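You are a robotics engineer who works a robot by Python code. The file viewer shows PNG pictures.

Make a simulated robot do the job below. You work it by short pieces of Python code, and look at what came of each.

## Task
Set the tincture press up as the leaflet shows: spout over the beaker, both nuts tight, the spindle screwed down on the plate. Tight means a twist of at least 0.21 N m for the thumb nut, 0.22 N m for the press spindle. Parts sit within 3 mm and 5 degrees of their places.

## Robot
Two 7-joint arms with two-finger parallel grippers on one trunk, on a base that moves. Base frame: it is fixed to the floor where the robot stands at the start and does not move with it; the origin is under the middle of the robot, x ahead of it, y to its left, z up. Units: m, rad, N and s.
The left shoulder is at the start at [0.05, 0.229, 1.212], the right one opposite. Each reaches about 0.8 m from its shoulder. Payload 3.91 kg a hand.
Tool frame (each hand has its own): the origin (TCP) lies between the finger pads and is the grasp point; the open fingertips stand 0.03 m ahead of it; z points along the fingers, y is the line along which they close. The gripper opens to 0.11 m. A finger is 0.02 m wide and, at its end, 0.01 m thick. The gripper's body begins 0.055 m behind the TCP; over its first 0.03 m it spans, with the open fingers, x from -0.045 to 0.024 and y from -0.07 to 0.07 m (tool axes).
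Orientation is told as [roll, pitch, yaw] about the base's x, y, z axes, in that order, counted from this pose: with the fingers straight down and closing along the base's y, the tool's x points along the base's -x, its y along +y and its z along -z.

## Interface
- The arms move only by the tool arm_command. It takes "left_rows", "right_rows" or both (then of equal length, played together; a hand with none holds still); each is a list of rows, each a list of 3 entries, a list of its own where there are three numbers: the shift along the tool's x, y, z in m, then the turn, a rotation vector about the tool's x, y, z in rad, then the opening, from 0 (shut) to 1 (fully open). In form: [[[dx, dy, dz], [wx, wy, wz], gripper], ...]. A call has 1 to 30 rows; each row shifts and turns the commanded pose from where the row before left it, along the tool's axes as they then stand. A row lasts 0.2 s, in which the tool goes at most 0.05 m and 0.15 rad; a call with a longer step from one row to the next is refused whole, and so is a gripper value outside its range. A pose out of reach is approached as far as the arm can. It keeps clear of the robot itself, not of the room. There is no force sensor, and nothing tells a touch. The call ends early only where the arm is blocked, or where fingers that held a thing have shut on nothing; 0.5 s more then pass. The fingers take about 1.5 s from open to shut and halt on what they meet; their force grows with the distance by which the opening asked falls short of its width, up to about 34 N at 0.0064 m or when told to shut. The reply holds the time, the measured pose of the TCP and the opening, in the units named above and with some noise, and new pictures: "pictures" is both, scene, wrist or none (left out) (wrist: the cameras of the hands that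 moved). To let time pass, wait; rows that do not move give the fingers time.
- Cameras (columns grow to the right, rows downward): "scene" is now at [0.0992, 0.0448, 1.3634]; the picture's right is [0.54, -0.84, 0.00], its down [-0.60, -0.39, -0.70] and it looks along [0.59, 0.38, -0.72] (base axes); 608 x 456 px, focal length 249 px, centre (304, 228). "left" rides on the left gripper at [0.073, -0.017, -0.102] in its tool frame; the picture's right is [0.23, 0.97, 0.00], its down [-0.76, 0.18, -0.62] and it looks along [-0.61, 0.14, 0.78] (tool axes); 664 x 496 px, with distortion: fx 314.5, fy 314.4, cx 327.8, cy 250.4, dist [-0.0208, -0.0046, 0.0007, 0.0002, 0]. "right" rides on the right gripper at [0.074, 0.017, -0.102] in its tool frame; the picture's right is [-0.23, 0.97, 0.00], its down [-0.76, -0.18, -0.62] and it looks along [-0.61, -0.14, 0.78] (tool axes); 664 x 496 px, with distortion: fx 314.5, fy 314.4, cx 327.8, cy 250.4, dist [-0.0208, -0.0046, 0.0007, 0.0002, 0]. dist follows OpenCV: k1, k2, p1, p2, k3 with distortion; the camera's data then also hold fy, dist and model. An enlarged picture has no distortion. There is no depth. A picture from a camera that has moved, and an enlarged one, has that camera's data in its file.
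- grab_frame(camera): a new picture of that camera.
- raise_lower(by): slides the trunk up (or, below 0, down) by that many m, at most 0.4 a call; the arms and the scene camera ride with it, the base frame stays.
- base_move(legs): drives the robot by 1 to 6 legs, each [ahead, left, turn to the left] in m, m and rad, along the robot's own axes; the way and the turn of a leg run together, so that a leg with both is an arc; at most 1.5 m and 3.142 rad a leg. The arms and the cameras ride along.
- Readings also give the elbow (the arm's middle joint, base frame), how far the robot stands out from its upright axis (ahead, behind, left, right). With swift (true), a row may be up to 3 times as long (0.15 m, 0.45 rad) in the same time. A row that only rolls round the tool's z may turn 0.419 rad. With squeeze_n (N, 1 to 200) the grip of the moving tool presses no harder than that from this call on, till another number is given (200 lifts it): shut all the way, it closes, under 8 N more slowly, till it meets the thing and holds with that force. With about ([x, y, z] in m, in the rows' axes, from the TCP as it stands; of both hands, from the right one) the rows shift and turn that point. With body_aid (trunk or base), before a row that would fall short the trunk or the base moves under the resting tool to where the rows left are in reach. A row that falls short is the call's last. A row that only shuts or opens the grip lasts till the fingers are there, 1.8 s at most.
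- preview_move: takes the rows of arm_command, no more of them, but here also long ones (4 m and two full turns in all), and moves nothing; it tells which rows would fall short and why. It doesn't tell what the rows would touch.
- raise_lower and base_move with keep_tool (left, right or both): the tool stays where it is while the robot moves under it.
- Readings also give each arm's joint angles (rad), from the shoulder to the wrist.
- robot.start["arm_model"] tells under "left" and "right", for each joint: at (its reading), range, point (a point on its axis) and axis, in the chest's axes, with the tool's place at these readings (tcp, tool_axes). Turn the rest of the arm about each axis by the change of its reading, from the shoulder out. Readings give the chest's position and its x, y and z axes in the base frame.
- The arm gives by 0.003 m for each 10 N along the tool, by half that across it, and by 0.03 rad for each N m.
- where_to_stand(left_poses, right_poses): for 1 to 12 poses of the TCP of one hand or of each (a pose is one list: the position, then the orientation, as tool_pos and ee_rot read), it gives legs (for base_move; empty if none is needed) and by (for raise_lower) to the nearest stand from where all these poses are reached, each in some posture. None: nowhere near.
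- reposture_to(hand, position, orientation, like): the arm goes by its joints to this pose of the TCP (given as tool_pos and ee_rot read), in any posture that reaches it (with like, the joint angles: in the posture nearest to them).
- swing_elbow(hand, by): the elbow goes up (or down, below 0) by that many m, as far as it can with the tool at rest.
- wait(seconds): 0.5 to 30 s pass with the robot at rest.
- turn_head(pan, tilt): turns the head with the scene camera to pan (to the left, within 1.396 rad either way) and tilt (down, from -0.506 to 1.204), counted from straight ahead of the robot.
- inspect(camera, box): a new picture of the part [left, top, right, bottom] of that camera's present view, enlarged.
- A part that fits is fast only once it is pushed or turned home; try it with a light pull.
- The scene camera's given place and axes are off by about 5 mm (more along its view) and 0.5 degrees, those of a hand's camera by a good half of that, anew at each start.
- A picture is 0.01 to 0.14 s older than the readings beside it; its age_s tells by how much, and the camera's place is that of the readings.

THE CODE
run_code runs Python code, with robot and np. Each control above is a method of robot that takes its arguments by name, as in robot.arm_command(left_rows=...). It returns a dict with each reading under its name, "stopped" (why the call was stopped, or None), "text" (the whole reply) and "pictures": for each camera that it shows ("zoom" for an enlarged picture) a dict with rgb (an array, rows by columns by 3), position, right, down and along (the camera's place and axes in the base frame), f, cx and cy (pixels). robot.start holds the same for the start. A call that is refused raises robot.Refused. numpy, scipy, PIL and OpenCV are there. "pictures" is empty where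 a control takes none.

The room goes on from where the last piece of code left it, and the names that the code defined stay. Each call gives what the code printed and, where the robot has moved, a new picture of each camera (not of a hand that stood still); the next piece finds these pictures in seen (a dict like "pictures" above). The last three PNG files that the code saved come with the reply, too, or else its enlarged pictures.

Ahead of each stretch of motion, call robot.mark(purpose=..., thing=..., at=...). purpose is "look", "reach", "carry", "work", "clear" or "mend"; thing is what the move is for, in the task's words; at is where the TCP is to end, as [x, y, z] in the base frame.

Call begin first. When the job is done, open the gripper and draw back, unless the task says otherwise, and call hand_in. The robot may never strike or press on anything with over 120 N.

Request:
begin()

```text
The code runs in /workdir/runs/start0.
t: 0.0
left_tool_pos: [0.3853, 0.4403, 1.1705]
left_ee_rot: [0.0, -0.001, 0.001]
left_gripper_width: 0.1097
left_joint angles: [-0.159, 2.03, 0.269, 1.742, 2.032, -1.576, 0.272]
left_elbow: [0.0926, 0.503, 1.35]
right_tool_pos: [0.3478, 0.0528, 1.2081]
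right_ee_rot: [0.0, 0.001, -0.001]
right_gripper_width: 0.1096
right_joint angles: [1.826, 0.063, -1.237, 1.613, -1.286, 1.897, -1.501]
right_elbow: [0.3485, -0.2313, 1.2981]
trunk travel left (down, up): [-0.432, 0.071]
robot x, y, heading: [-0.0021, -0.0009, -0.001]
stands out: [0.43, 0.295, 0.572, 0.295]
chest position: [0.0, -0.0001, 1.2119]
chest axes: [[1.0, 0.0, 0.0], [0.0, 1.0, 0.0], [0.0, 0.0, 1.0]]
head pan, tilt: [0.571, 0.801]
at 0 s; pictures: scene, right, left
```

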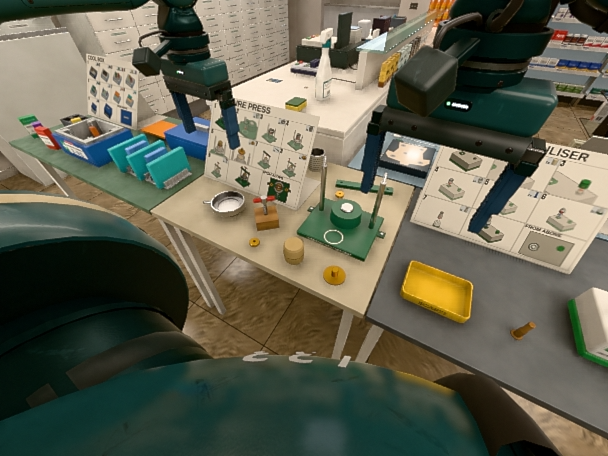

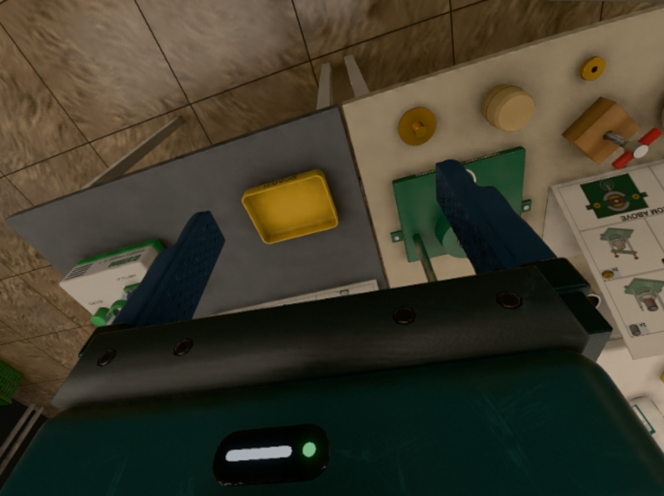

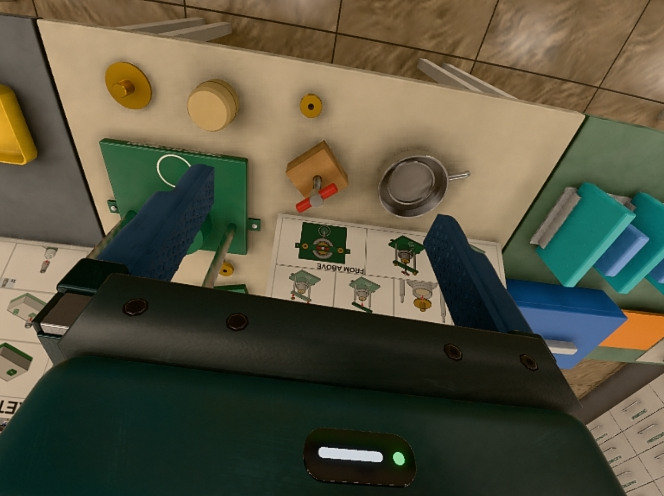

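```python
from PIL import Image
import cv2, json
print(robot.start.keys())
print(robot.start['text'])
def save(p,name,scale=1):
    im=Image.fromarray(p['rgb'].astype(np.uint8))
    if scale!=1: im=im.resize((int(im.width*scale),int(im.height*scale)),Image.LANCZOS)
    im.save(name)
r=robot.inspect(camera='scene',box=[195,90,330,215]); z1=r['pictures']['zoom']; print(r['text']); save(z1,'z1.png')
r=robot.inspect(camera='scene',box=[280,140,410,295]); z2=r['pictures']['zoom']; save(z2,'z2.png')
r=robot.inspect(camera='scene',box=[195,175,320,275]); z3=r['pictures']['zoom']; save(z3,'z3.png')
print(z1['rgb'].shape, {k:v for k,v in z1.items() if k!='rgb'})
```

```text
dict_keys(['stopped', 'text', 't', 'left_tool_pos', 'left_ee_rot', 'left_gripper_width', 'left_joint angles', 'left_elbow', 'right_tool_pos', 'right_ee_rot', 'right_gripper_width', 'right_joint angles', 'right_elbow', 'trunk travel left (down, up)', 'robot x, y, heading', 'stands out', 'chest position', 'chest axes', 'head pan, tilt', 'pictures', 'arm_model'])
t: 0.0
left_tool_pos: [0.3853, 0.4403, 1.1705]
left_ee_rot: [0.0, -0.001, 0.001]
left_gripper_width: 0.1097
left_joint angles: [-0.159, 2.03, 0.269, 1.742, 2.032, -1.576, 0.272]
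left_elbow: [0.0926, 0.503, 1.35]
right_tool_pos: [0.3478, 0.0528, 1.2081]
right_ee_rot: [0.0, 0.001, -0.001]
right_gripper_width: 0.1096
right_joint angles: [1.826, 0.063, -1.237, 1.613, -1.286, 1.897, -1.501]
right_elbow: [0.3485, -0.2313, 1.2981]
trunk travel left (down, up): [-0.432, 0.071]
robot x, y, heading: [-0.0021, -0.0009, -0.001]
stands out: [0.43, 0.295, 0.572, 0.295]
chest position: [0.0, -0.0001, 1.2119]
chest axes: [[1.0, 0.0, 0.0], [0.0, 1.0, 0.0], [0.0, 0.0, 1.0]]
head pan, tilt: [0.571, 0.801]
3.65 times; it has an f, cx and cy of its own
(456, 608, 3) {'position': array([0.0992, 0.0448, 1.3634]), 'right': array([ 0.5396, -0.8419,  0.    ]), 'down': array([-0.6048, -0.3876, -0.6957]), 'along': array([ 0.5858,  0.3754, -0.7183]), 'f': 907.8, 'cx': 455.4, 'cy': 503.4, 'age_s': 0.123}
at 0 s; pictures: z1.png, z2.png, z3.png
```

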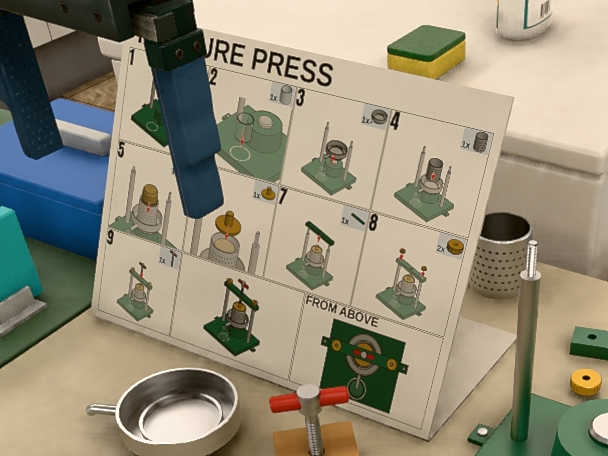

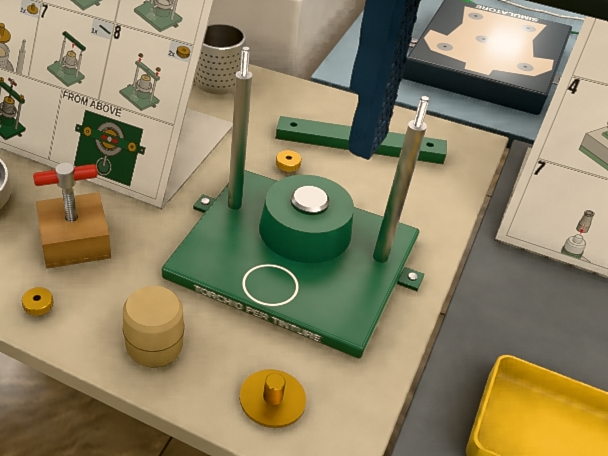

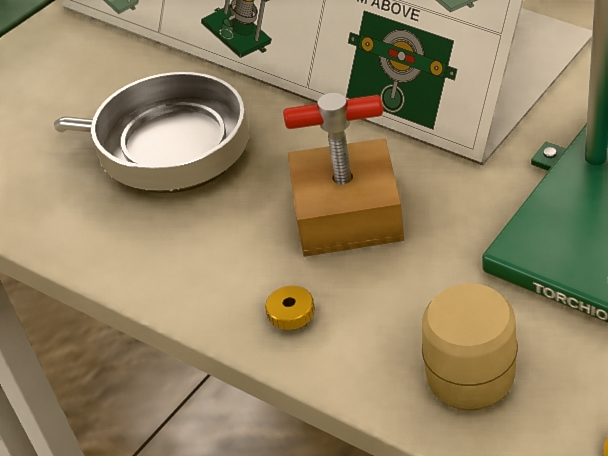

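```python
def zoom(cam,box,name=None,scale=1):
    r=robot.inspect(camera=cam,box=box); z=r['pictures']['zoom']
    if name: save(z,name,scale)
    return z
a=zoom('scene',[205,100,270,150],'a.png',1.7)
b=zoom('scene',[255,110,325,165],'b.png',1.7)
c=zoom('scene',[200,135,275,195],'c.png',1.7)
```

```text
at 0 s; pictures: a.png, b.png, c.png
```

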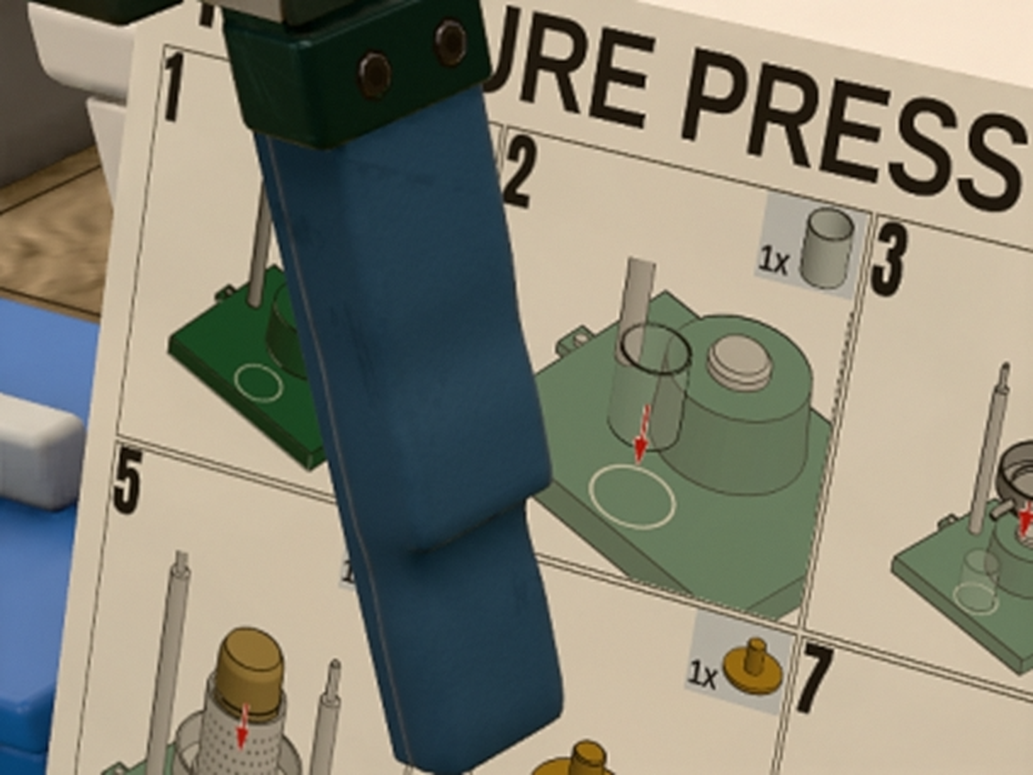

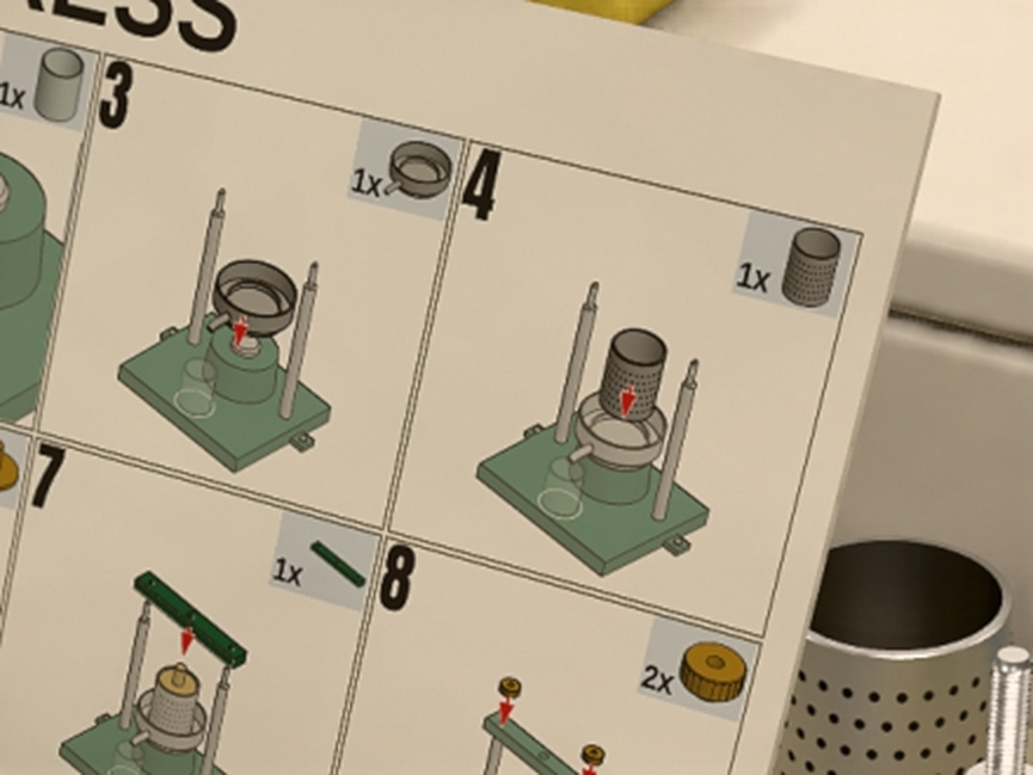

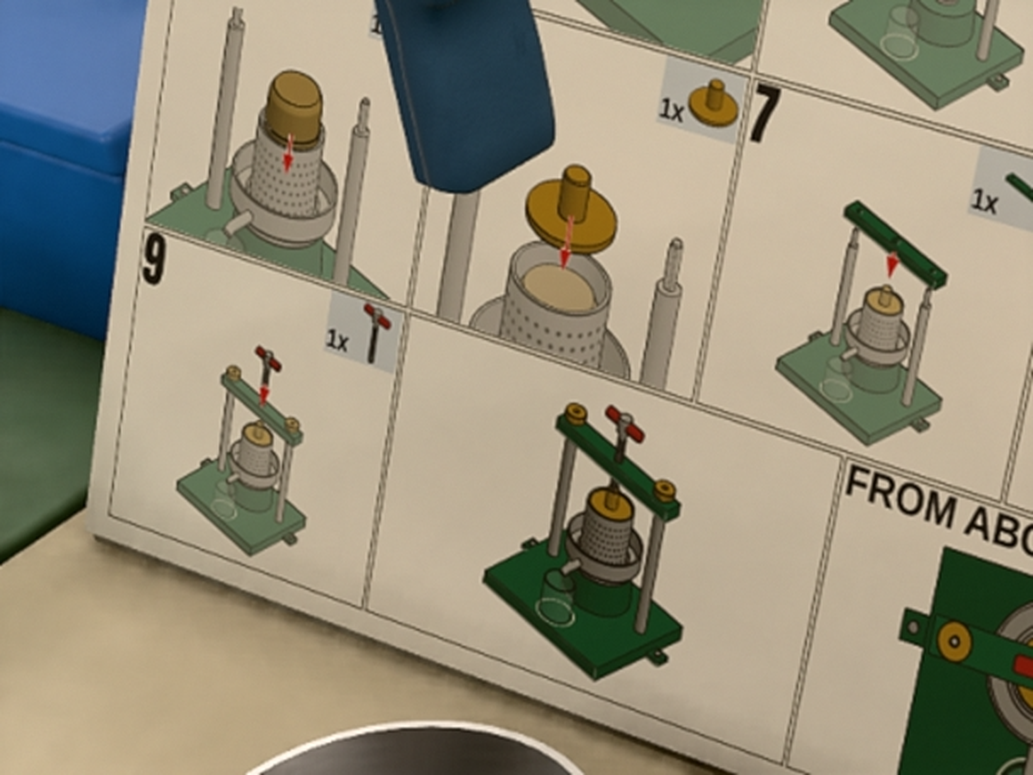

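```python
a=zoom('scene',[245,140,320,210],'a.png',1.7)
b=zoom('left',[400,170,560,290],'b.png',1.5)
c=zoom('scene',[170,140,260,230],'c.png',1.7)
```

```text
at 0 s; pictures: a.png, b.png, c.png
```

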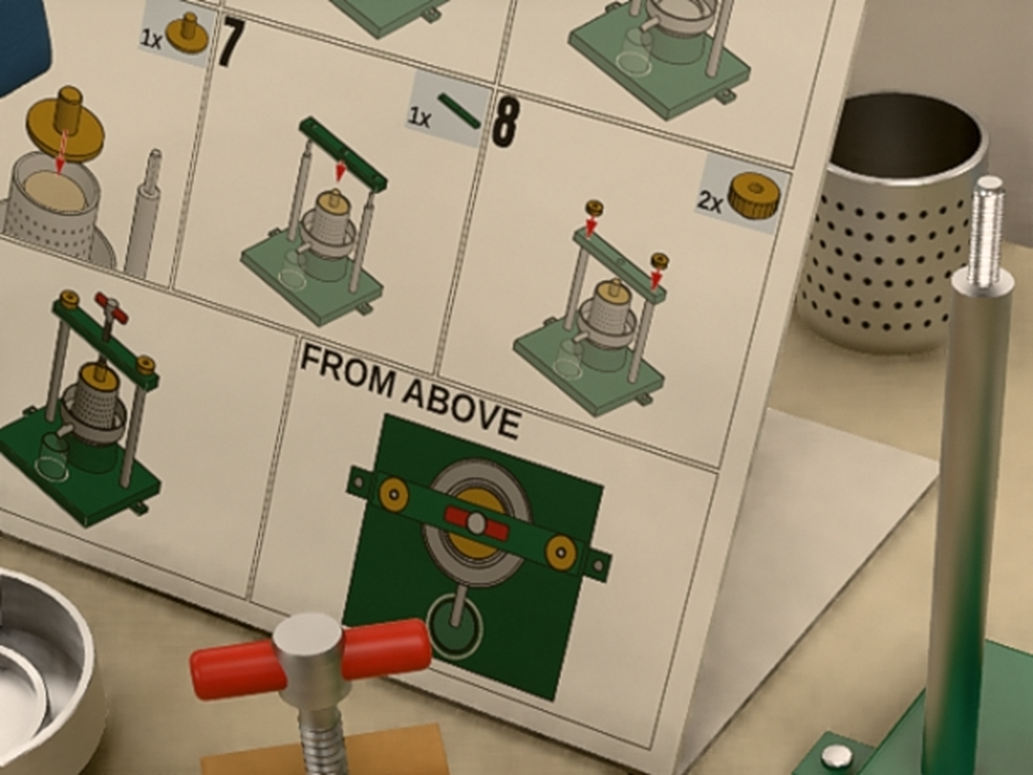

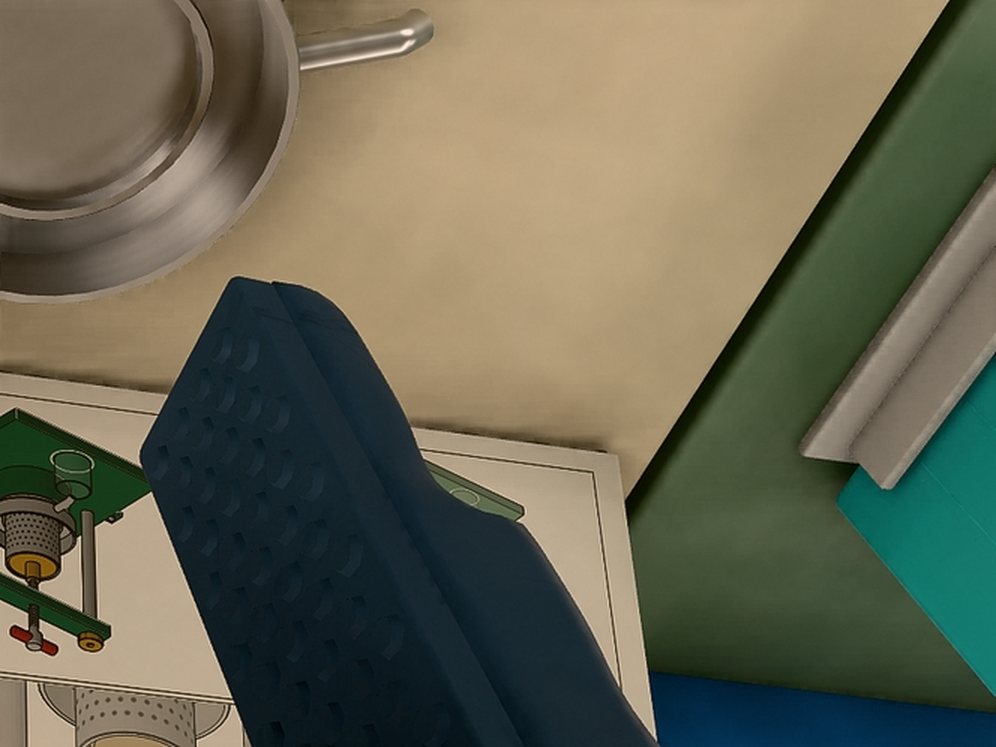

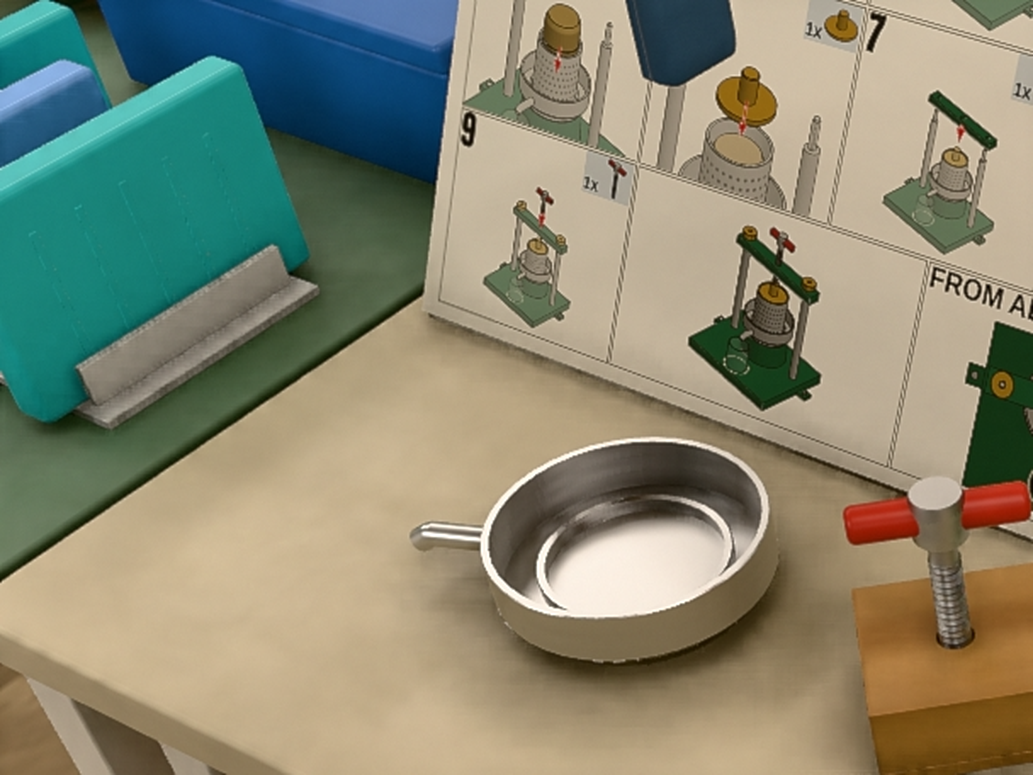

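```python
a=zoom('scene',[305,135,420,220],'a.png',1.7)
b=zoom('left',[80,130,290,300],'b.png',1.5)
c=zoom('right',[370,50,664,330],'c.png',1.5)
```

```text
at 0 s; pictures: a.png, b.png, c.png
```

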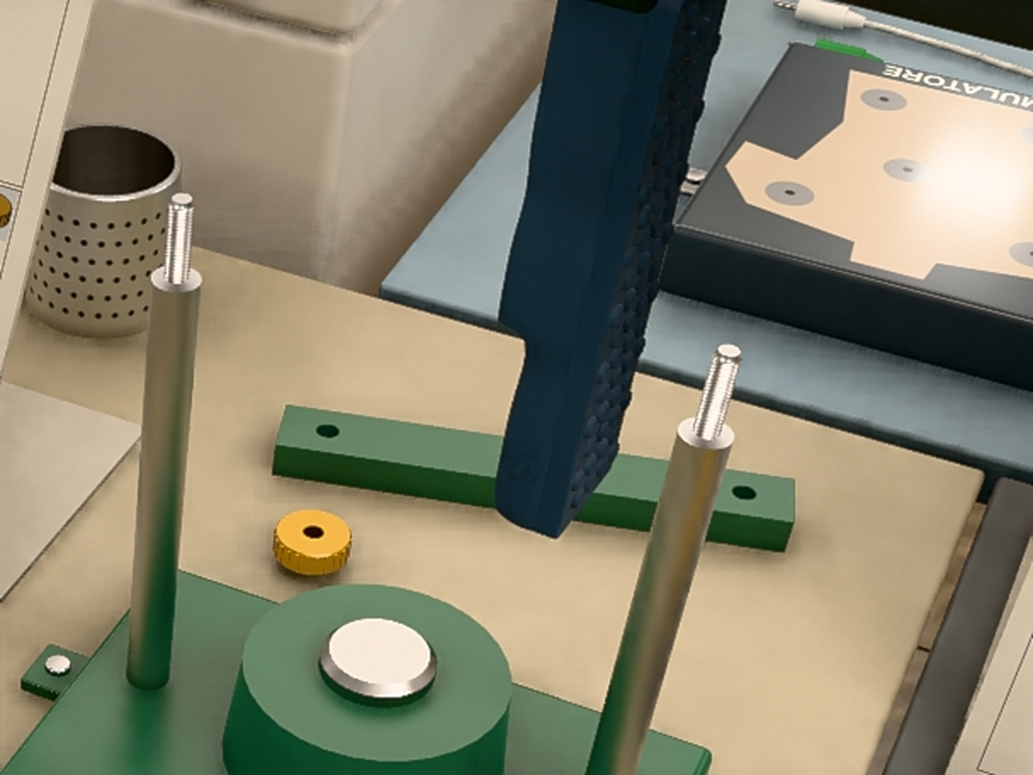

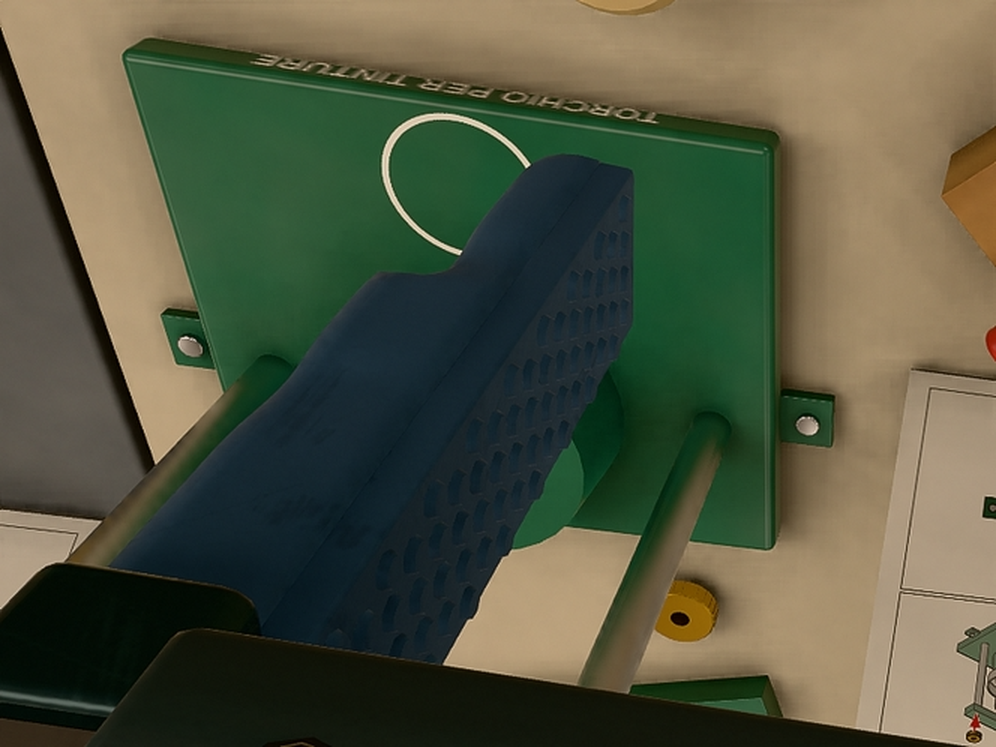

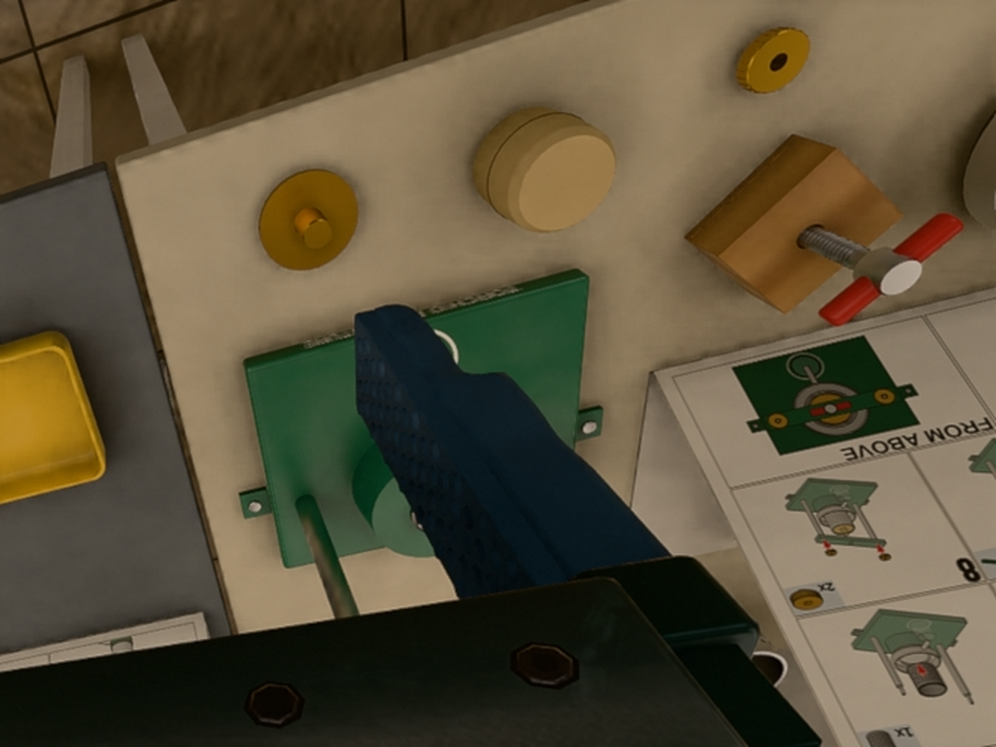

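```python
from scipy.spatial.transform import Rotation as Rot
from scipy.optimize import least_squares
np.set_printoptions(precision=4,suppress=True,linewidth=160)
S0=robot.start['pictures']
for k,p in S0.items(): print(k,{a:b for a,b in p.items() if a!='rgb'})
def ray(p,u,v):
    if 'dist' in p and p['dist'] is not None:
        K=np.array([[p['f'],0,p['cx']],[0,p.get('fy',p['f']),p['cy']],[0,0,1]])
        x,y=cv2.undistortPoints(np.array([[[u,v]]],float),K,np.array(p['dist'],float))[0,0]
    else:
        x=(u-p['cx'])/p['f']; y=(v-p['cy'])/p['f']
    d=np.array(p['along'])+x*np.array(p['right'])+y*np.array(p['down'])
    return np.array(p['position'],float), d/np.linalg.norm(d)
def onz(p,u,v,z):
    o,d=ray(p,u,v); return o+d*(z-o[2])/d[2]
def proj(p,P):
    P=np.atleast_2d(P)-np.array(p['position'])
    c=np.stack([P@np.array(p['right']),P@np.array(p['down']),P@np.array(p['along'])],1)
    if 'dist' in p and p['dist'] is not None:
        K=np.array([[p['f'],0,p['cx']],[0,p.get('fy',p['f']),p['cy']],[0,0,1]])
        return cv2.projectPoints(c,np.zeros(3),np.zeros(3),K,np.array(p['dist'],float))[0][:,0]
    return np.stack([p['cx']+p['f']*c[:,0]/c[:,2],p['cy']+p['f']*c[:,1]/c[:,2]],1)
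def tri(obs):
    A=np.zeros((3,3));b=np.zeros(3);R=[]
    for p,u,v in obs:
        o,d=ray(p,u,v);M=np.eye(3)-np.outer(d,d);A+=M;b+=M@o;R.append((o,M))
    X=np.linalg.solve(A,b)
    return X,[round(float(np.linalg.norm(M@(X-o))),4) for o,M in R]
s,l,r_=S0['scene'],S0['left'],S0['right']
print('nut1 top',tri([(s,254.5,241.3),(l,311,105.5),(r_,594,68.5)]))
print('plate knob top',tri([(s,334.8,269),(l,116,89),(r_,420,134)]))
print('bag top',tri([(s,294,244.5),(l,210,108),(r_,515,112)]))
print('spindle top',tri([(s,264,197.8),(l,317,202),(r_,641,151)]))
print(robot.start['arm_model'])
```

```text
scene {'position': array([0.0992, 0.0448, 1.3634]), 'right': array([ 0.5396, -0.8419,  0.    ]), 'down': array([-0.6048, -0.3876, -0.6957]), 'along': array([ 0.5858,  0.3754, -0.7183]), 'f': 248.8, 'cx': 304.0, 'cy': 228.0, 'age_s': 0.123}
right {'position': array([0.2748, 0.0715, 1.3106]), 'right': array([0.2274, 0.9738, 0.0009]), 'down': array([ 0.7622, -0.1786,  0.6222]), 'along': array([ 0.6061, -0.1408, -0.7829]), 'f': 314.5, 'cx': 327.8, 'cy': 250.4, 'fy': 314.4, 'dist': array([-0.0208, -0.0046,  0.0007,  0.0002,  0.    ]), 'model': 'radial', 'age_s': 0.13}
left {'position': array([0.3129, 0.4238, 1.272 ]), 'right': array([-0.228 ,  0.9736, -0.0002]), 'down': array([0.7616, 0.1785, 0.6229]), 'along': array([ 0.6065,  0.1419, -0.7823]), 'f': 314.5, 'cx': 327.8, 'cy': 250.4, 'fy': 314.4, 'dist': array([-0.0208, -0.0046,  0.0007,  0.0002,  0.    ]), 'model': 'radial', 'age_s': 0.136}
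nut1 top (array([0.4271, 0.4271, 0.8087]), [0.0011, 0.0008, 0.0008])
plate knob top (array([0.4587, 0.1755, 0.8263]), [0.0041, 0.001, 0.0031])
bag top (array([0.4501, 0.3016, 0.8496]), [0.0012, 0.0009, 0.0011])
spindle top (array([0.525 , 0.4589, 0.8938]), [0.0013, 0.0017, 0.0008])
{'left': {'at': [-0.15917, 2.03034, 0.26808, 1.74166, 2.03226, -1.57621, 0.27262], 'range': [[-1.15192, 2.96706], [-0.40143, 2.56563], [-2.56563, 2.56563], [0.03491, 2.51327], [-2.86234, 2.86234], [-2.00713, 2.00713], [-3.00197, 3.00197]], 'point': [[0.05, 0.1646, 0.0], [0.05, 0.229, 0.0], [0.0565, 0.3123, 0.0407], [0.0916, 0.5045, 0.1374], [0.1888, 0.496, 0.1469], [0.3854, 0.4413, 0.1481], [0.3854, 0.4413, 0.0931]], 'axis': [[0.0, -1.0, 0.0], [0.9874, 0.0, -0.1585], [-0.0703, -0.8962, -0.438], [0.1246, 0.4277, -0.8953], [-0.9634, 0.2682, -0.0059], [-0.2682, -0.9634, -0.0002], [-0.0005, -0.0001, 1.0]], 'slides': [False, False, False, False, False, False, False], 'tcp': [0.3854, 0.4413, -0.0419], 'tool_axes': [[-1.0, -0.001, -0.0005], [-0.001, 1.0, 0.0001], [0.0005, 0.0001, -1.0]]}, 'right': {'at': [1.82614, 0.06248, -1.23744, 1.61251, -1.28666, 1.89717, -1.50098], 'range': [[-1.15192, 2.96706], [-0.40143, 2.56563], [-2.56563, 2.56563], [0.03491, 2.51327], [-2.86234, 2.86234], [-2.00713, 2.00713], [-3.00197, 3.00197]], 'point': [[0.05, -0.1646, 0.0], [0.05, -0.229, 0.0], [0.1398, -0.2348, 0.0234], [0.3488, -0.2295, 0.0848], [0.3618, -0.1392, 0.1209], [0.3484, 0.0535, 0.1863], [0.3484, 0.0535, 0.1313]], 'axis': [[0.0, -1.0, 0.0], [0.2526, 0.0, -0.9676], [0.9657, -0.0624, 0.2521], [-0.2585, -0.3267, 0.9091], [-0.0658, 0.9449, 0.3208], [-0.9976, -0.0694, -0.0002], [0.0002, 0.0001, -1.0]], 'slides': [False, False, False, False, False, False, False], 'tcp': [0.3484, 0.0535, -0.0037], 'tool_axes': [[-1.0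, 0.0004, -0.0002], [0.0004, 1.0, 0.0001], [0.0002, 0.0001, -1.0]]}}
at 0 s; pictures: none, as the robot has not moved
```

```python
Z={}
Z['s_front']=zoom('scene',[240,220,355,295],'a.png',1.7)
Z['l_front']=zoom('left',[95,40,335,150],'b.png',1.5)
Z['l_pan']=zoom('left',[280,125,480,230],'c.png',1.5)
for k,p in Z.items(): print(k,p['rgb'].shape,p['f'],p['cx'],p['cy'])
zt=0.797
print('leaflet bottom L',onz(z1,92,317,zt),'R',onz(z1,429,441,zt),'back R',onz(z1,516,340,zt))
print('basket bottom front',onz(z1,497,298,zt))
print('table back right',onz(z2,508,140,zt),'back', onz(z2,252,64,zt))
print('table front', onz(s,151,211,zt), onz(s,364,317,zt))
print('base corners',onz(z2,163,278,zt),onz(z2,360,358,zt))
```

```text
s_front (456, 608, 3) 1315.6 338.4 72.0
l_front (498, 664, 3) 845.8 644.3 676.0
l_pan (498, 664, 3) 1035.6 158.1 491.1
leaflet bottom L [0.5854 0.8243 0.797 ] R [0.6159 0.4051 0.797 ] back R [0.797  0.4163 0.797 ]
basket bottom front [0.8539 0.4735 0.797 ]
table back right [0.9631 0.1057 0.797 ] back [0.9464 0.4695 0.797 ]
table front [0.3486 0.8213 0.797 ] [0.3918 0.0645 0.797 ]
base corners [0.526  0.3438 0.797 ] [0.5412 0.1283 0.797 ]
at 0 s; pictures: a.png, b.png, c.png
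```

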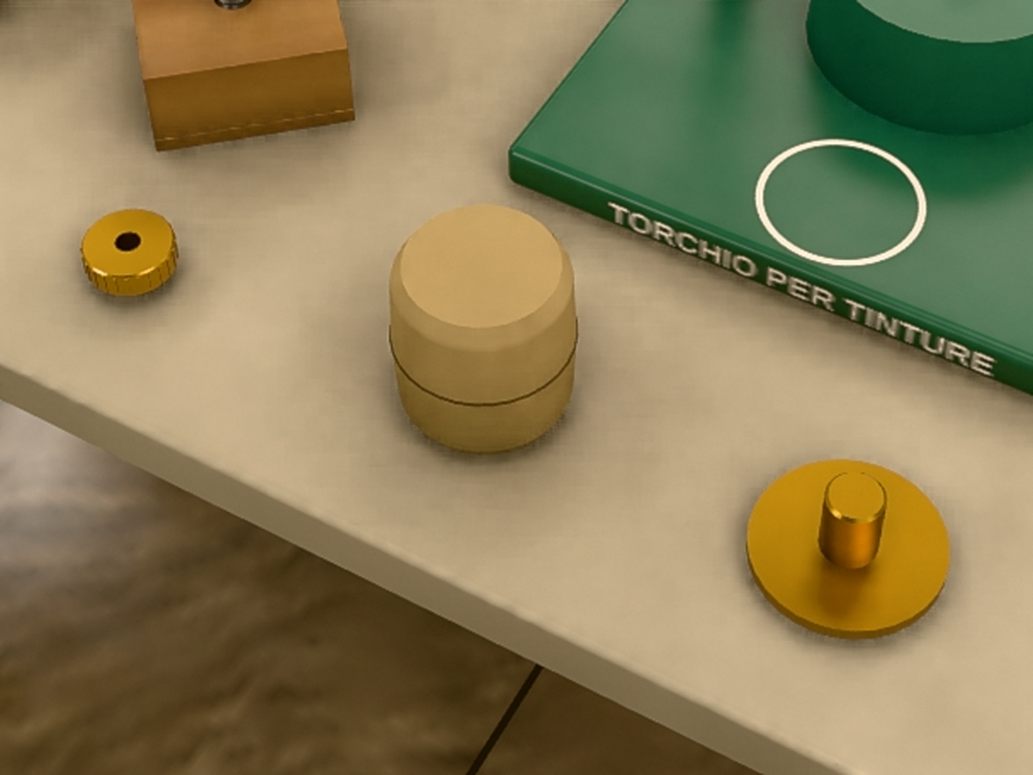

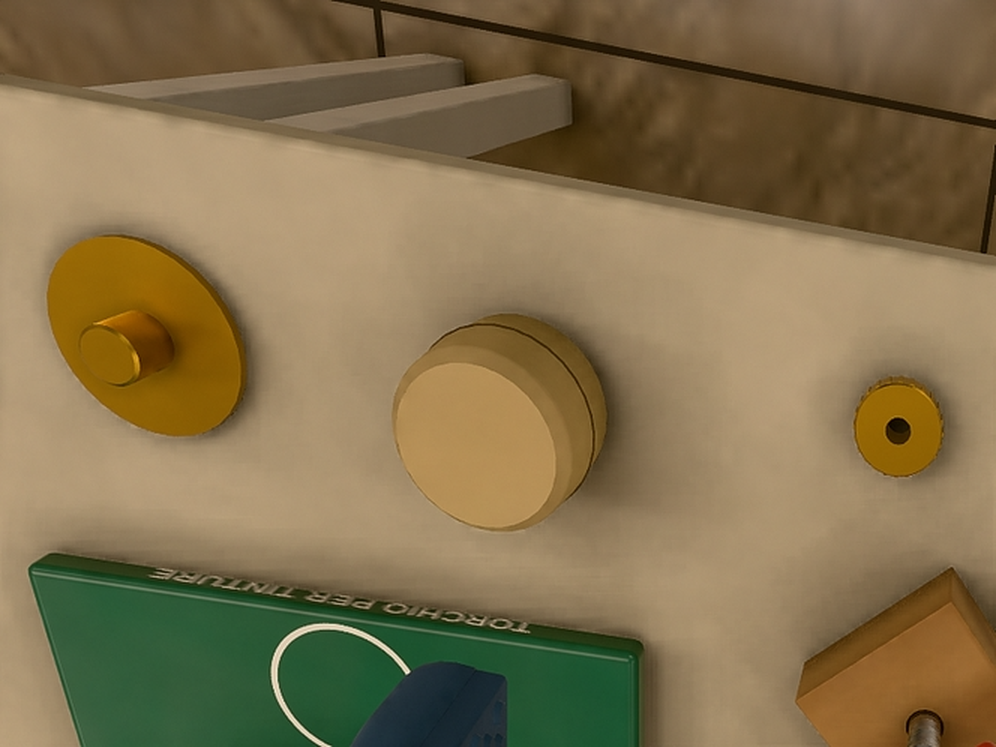

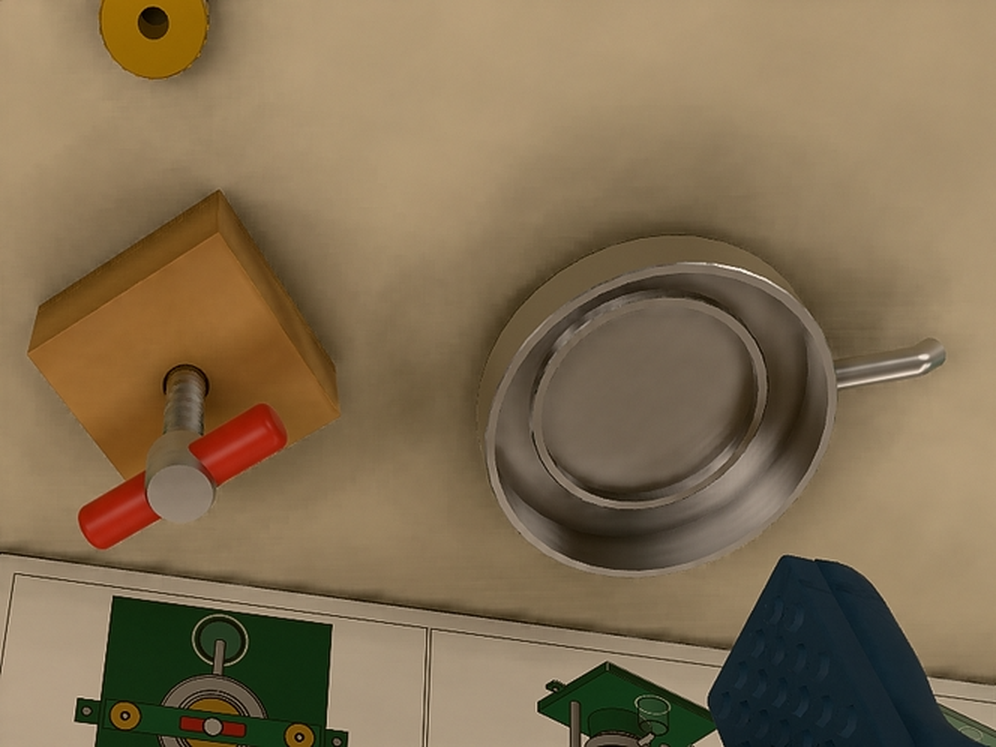

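```python
a=zoom('scene',[360,190,608,400],'a.png',1.5)
b=zoom('scene',[0,40,230,230],'b.png',1.5)
c=zoom('scene',[220,10,420,170],'c.png',1.5)
```

```text
at 0 s; pictures: a.png, b.png, c.png
```

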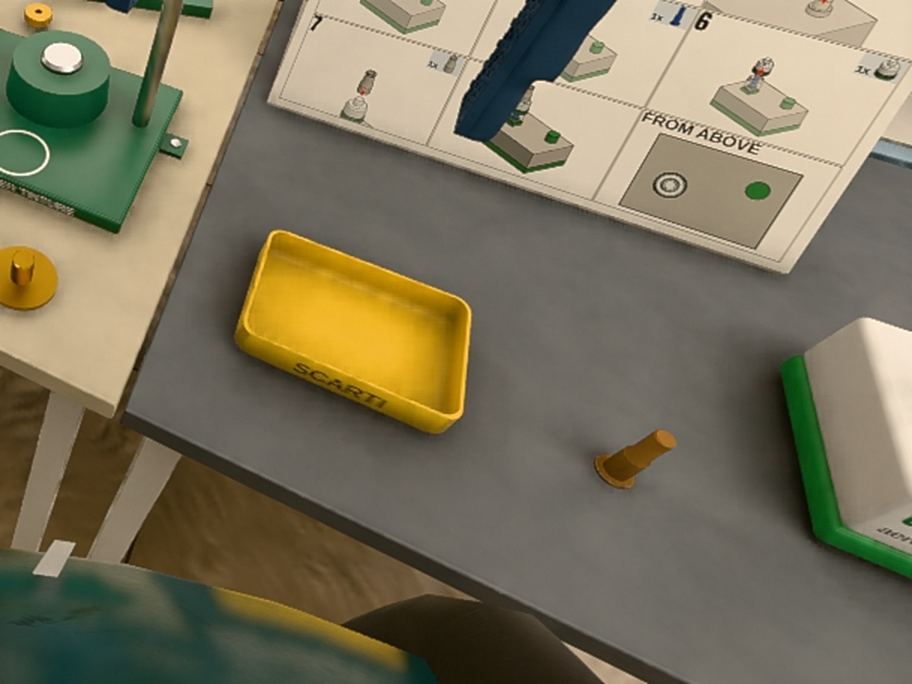

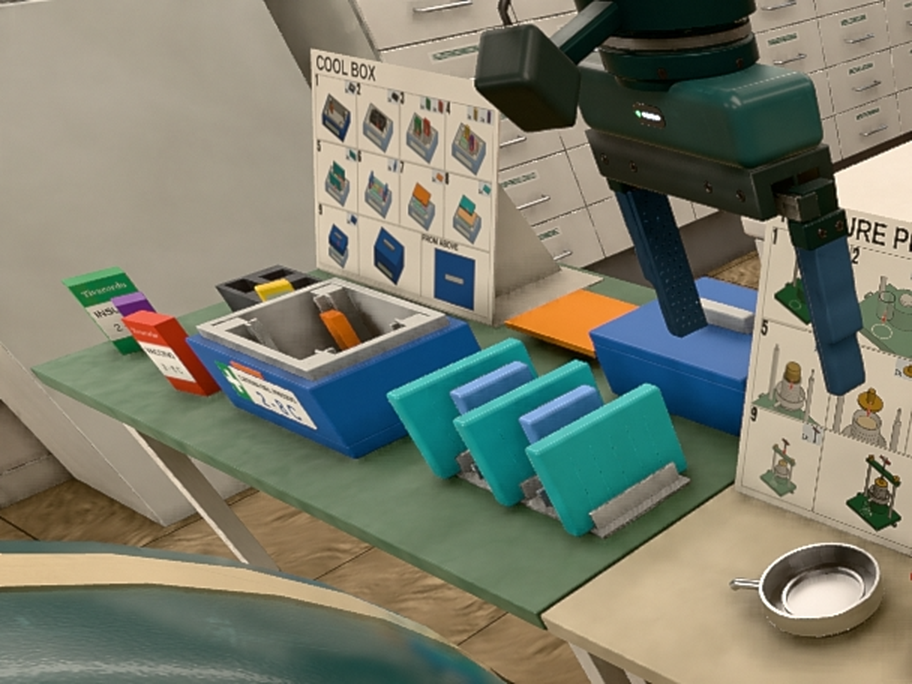

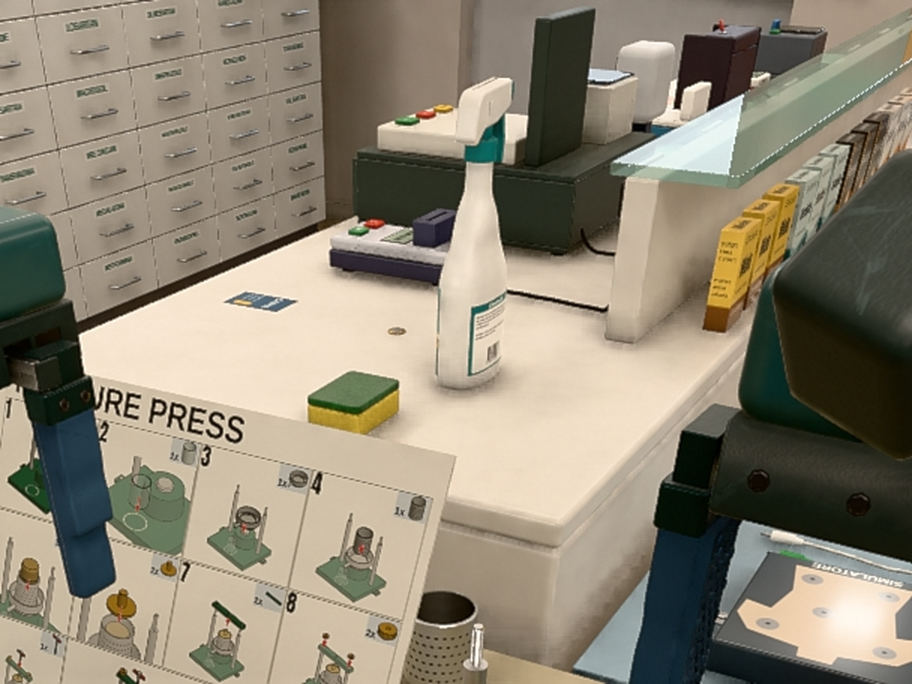

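```python
a=zoom('right',[530,170,664,380],'a.png',1.5)
b=zoom('left',[330,40,620,260],'b.png',1.5)
c=zoom('scene',[345,150,415,205],'c.png',1.5)
```

```text
at 0 s; pictures: a.png, b.png, c.png
```

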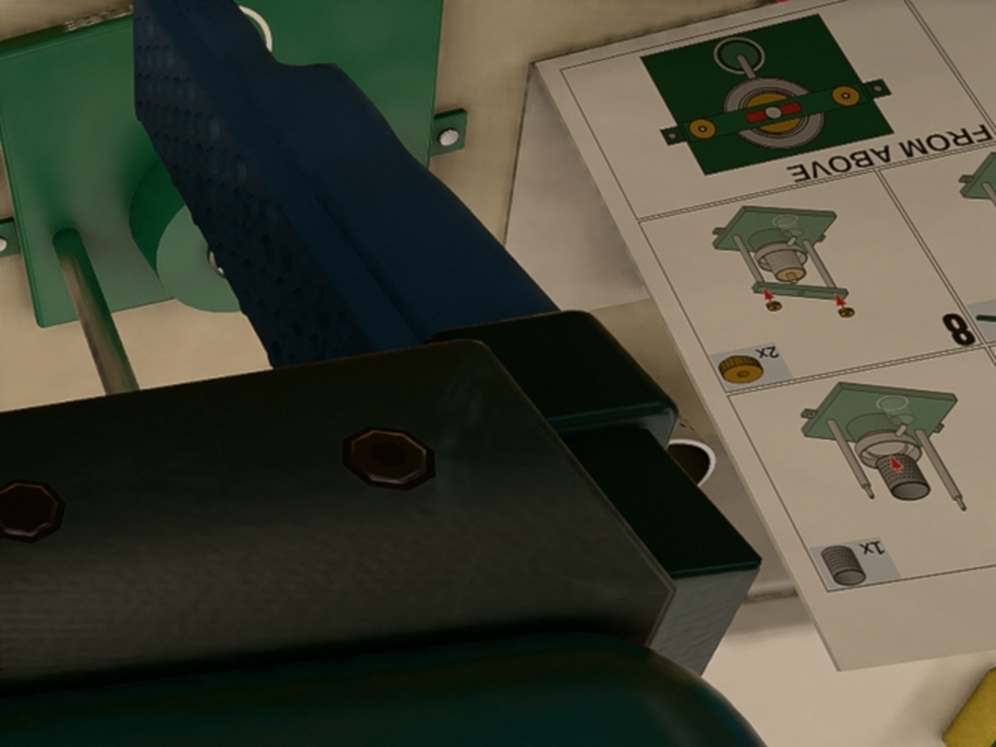

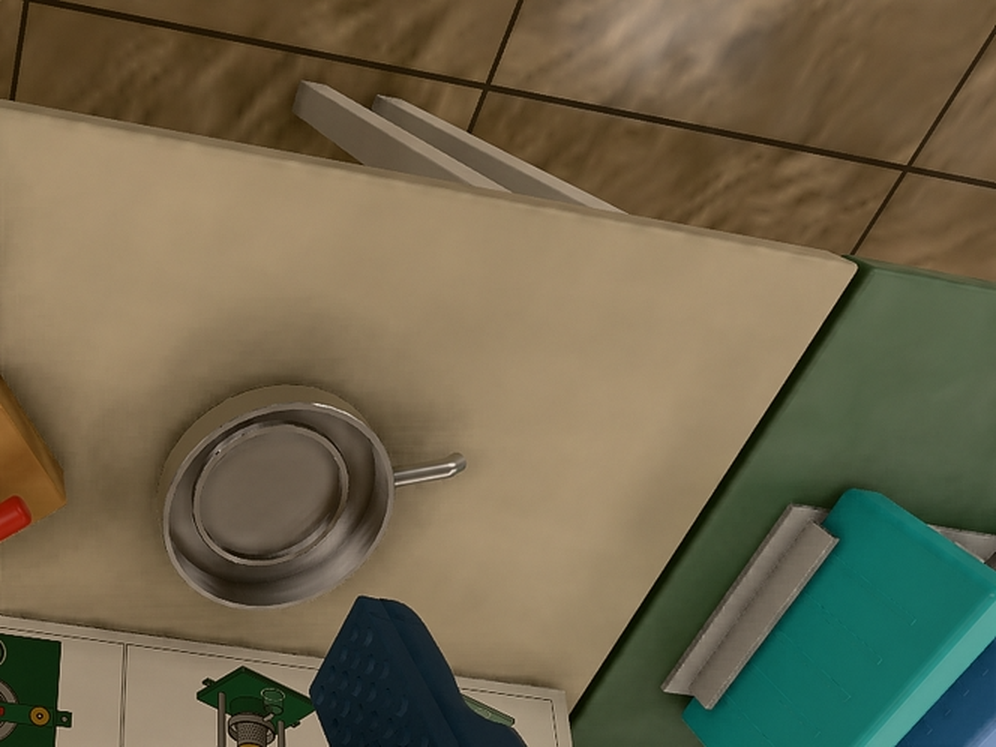

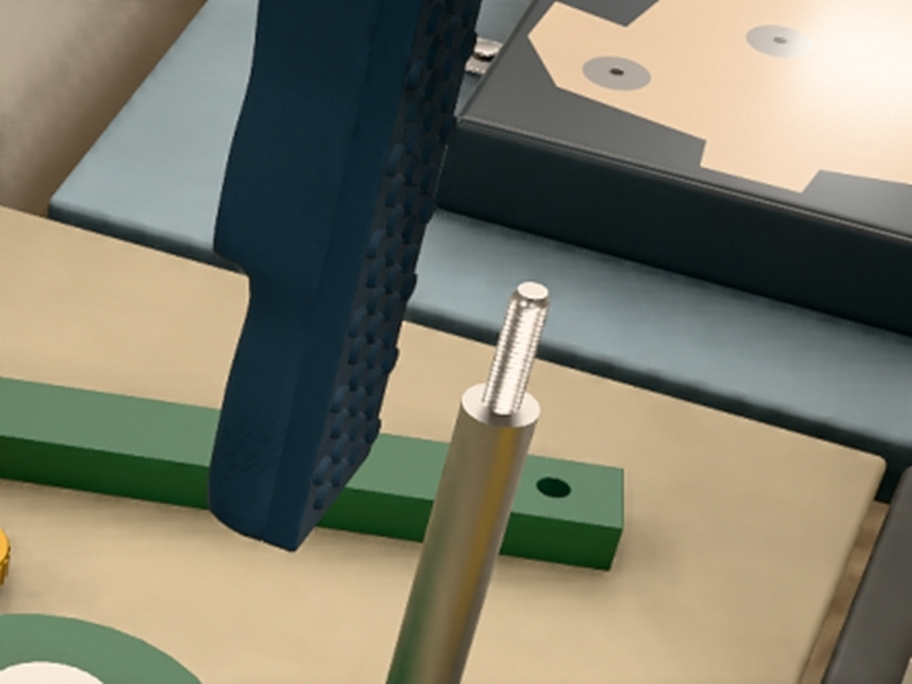

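```python
zr=a; zl2=b
print('leaflet top R',tri([(z1,514,97),(zr,838/1.5,669/1.5)]))
print('leaflet bot R',tri([(z1,429,440),(zr,530/1.5,63/1.5)]))
Pt=tri([(z1,514,97),(zr,838/1.5,669/1.5)])[0]
print('leaflet top L',onz(z1,124,40,Pt[2]))
print('legs floor',onz(Z['l_front'],570/1.5,80/1.5,0),onz(Z['l_front'],570/1.5,125/1.5,0),onz(Z['l_front'],537/1.5,75/1.5,0))
print('legs floor',onz(zl2,303/1.5,81/1.5,0),onz(zl2,293/1.5,112/1.5,0),onz(zl2,325/1.5,85/1.5,0))
print('table corner',onz(zl2,857/1.5,266/1.5,.797))
AM=robot.start['arm_model']
def fk(hand,q,full=False):
    m=AM[hand]; R=np.eye(3); t=np.zeros(3); pts=[];axs=[]
    for i in range(7):
        p=np.array(m['point'][i]); ax=np.array(m['axis'][i]); ax=ax/np.linalg.norm(ax)
        pts.append(R@p+t); axs.append(R@ax)
        Ri=Rot.from_rotvec(ax*(q[i]-m['at'][i])).as_matrix()
        t=R@(p-Ri@p)+t; R=R@Ri
    P=R@np.array(m['tcp'])+t; Rt=R@np.array(m['tool_axes']).T
    if full: return P,Rt,np.array(pts),np.array(axs)
    return P,Rt
R0=np.diag([-1.,1,-1])
def RPY(r,p,y): return Rot.from_euler('xyz',[r,p,y]).as_matrix()@R0
def toRPY(R): return Rot.from_matrix(R@R0.T).as_euler('xyz')
for h in('left','right'):
    P,Rt,pts,axs=fk(h,np.zeros(7),True); print(h,P,'\n',Rt,'\n',pts,'\n',axs)
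for pose in ([0.89,0.49,0.86,0,0,0],[0.89,0.65,0.85,0,0,0]):
    print(robot.where_to_stand(left_poses=[pose])['text'])
    print(robot.where_to_stand(right_poses=[pose])['text'])
```

```text
leaflet top R (array([0.7785, 0.4218, 1.054 ]), [0.0006, 0.0006])
leaflet bot R (array([0.6253, 0.411 , 0.7876]), [0.0007, 0.0007])
leaflet top L [0.6935 0.7951 1.054 ]
legs floor [0.4329 0.1227 0.    ] [0.4633 0.1238 0.    ] [0.4357 0.0966 0.    ]
legs floor [0.3865 0.773  0.    ] [0.4157 0.7741 0.    ] [0.3846 0.7972 0.    ]
table corner [0.3497 0.8192 0.797 ]
left [ 0.0499  0.229  -0.8001] 
 [[-1.      0.0001 -0.    ]
 [ 0.0001  1.     -0.    ]
 [ 0.     -0.     -1.    ]] 
 [[ 0.05    0.1646  0.    ]
 [ 0.05    0.229   0.    ]
 [ 0.05    0.229  -0.0929]
 [ 0.07    0.229  -0.31  ]
 [ 0.05    0.229  -0.406 ]
 [ 0.05    0.229  -0.6101]
 [ 0.05    0.229  -0.6651]] 
 [[ 0.     -1.      0.    ]
 [ 1.      0.      0.    ]
 [ 0.     -0.0001  1.    ]
 [ 0.     -1.     -0.    ]
 [-0.      0.      1.    ]
 [ 0.0001 -1.      0.    ]
 [ 0.      0.      1.    ]]
right [ 0.0499 -0.229  -0.7999] 
 [[-1.      0.0002  0.    ]
 [ 0.0002  1.      0.    ]
 [-0.      0.     -1.    ]] 
 [[ 0.05   -0.1646  0.    ]
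 [ 0.05   -0.229   0.    ]
 [ 0.05   -0.229  -0.093 ]
 [ 0.07   -0.2291 -0.31  ]
 [ 0.0499 -0.229  -0.406 ]
 [ 0.0499 -0.229  -0.6099]
 [ 0.0499 -0.229  -0.6649]] 
 [[ 0.     -1.      0.    ]
 [-1.      0.     -0.    ]
 [ 0.      0.     -1.    ]
 [-0.0001 -1.      0.    ]
 [-0.0001  0.     -1.    ]
 [-0.0002 -1.     -0.    ]
 [ 0.      0.     -1.    ]]
legs: [[0.15, 0.375, 0.0], [0.0, 0.0, -1.047]]
by: -0.1
legs: [[0.225, 0.375, 0.0], [0.0, 0.0, 1.571]]
by: -0.3
legs: [[0.15, 0.525, 0.0], [0.0, 0.0, -1.047]]
by: -0.1
legs: [[0.225, 0.375, 0.0], [0.0, 0.0, 1.571]]
by: -0.3
at 0 s; pictures: scene
```

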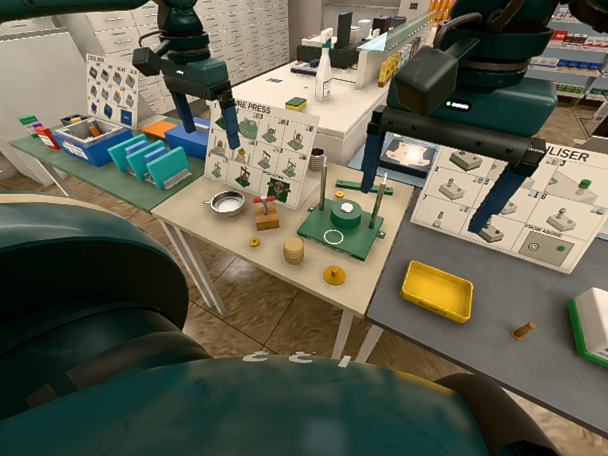

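```python
for x in (0.86,0.92,0.96,1.0,1.05,1.1,1.2):
    for y in (0.26,0.5,0.72):
        print(x,y,robot.where_to_stand(left_poses=[[x,y,0.9,0,0,0]])['text'].replace('\n',' '))
```

```text
0.86 0.26 legs: [[0.15, 0.3, 0.0], [0.0, 0.0, -1.047]] by: -0.1
0.86 0.5 legs: [[0.15, 0.375, 0.0], [0.0, 0.0, -1.047]] by: -0.1
0.86 0.72 legs: [[0.15, 0.525, 0.0], [0.0, 0.0, -1.047]] by: -0.1
0.92 0.26 legs: [[0.225, 0.375, 0.0], [0.0, 0.0, -1.571]] by: -0.3
0.92 0.5 legs: [[0.15, 0.375, 0.0], [0.0, 0.0, -1.047]] by: -0.1
0.92 0.72 legs: [[0.15, 0.525, 0.0], [0.0, 0.0, -1.047]] by: -0.1
0.96 0.26 legs: [[0.225, 0.375, 0.0], [0.0, 0.0, -1.571]] by: -0.3
0.96 0.5 legs: [[0.225, 0.45, 0.0], [0.0, 0.0, -1.571]] by: -0.3
0.96 0.72 legs: None by: None
1.0 0.26 legs: [[0.225, 0.375, 0.0], [0.0, 0.0, -1.571]] by: -0.3
1.0 0.5 legs: None by: None
1.0 0.72 legs: None by: None
1.05 0.26 legs: None by: None
1.05 0.5 legs: None by: None
1.05 0.72 legs: None by: None
1.1 0.26 legs: None by: None
1.1 0.5 legs: None by: None
1.1 0.72 legs: None by: None
1.2 0.26 legs: None by: None
1.2 0.5 legs: None by: None
1.2 0.72 legs: None by: None
at 0 s; pictures: scene
```

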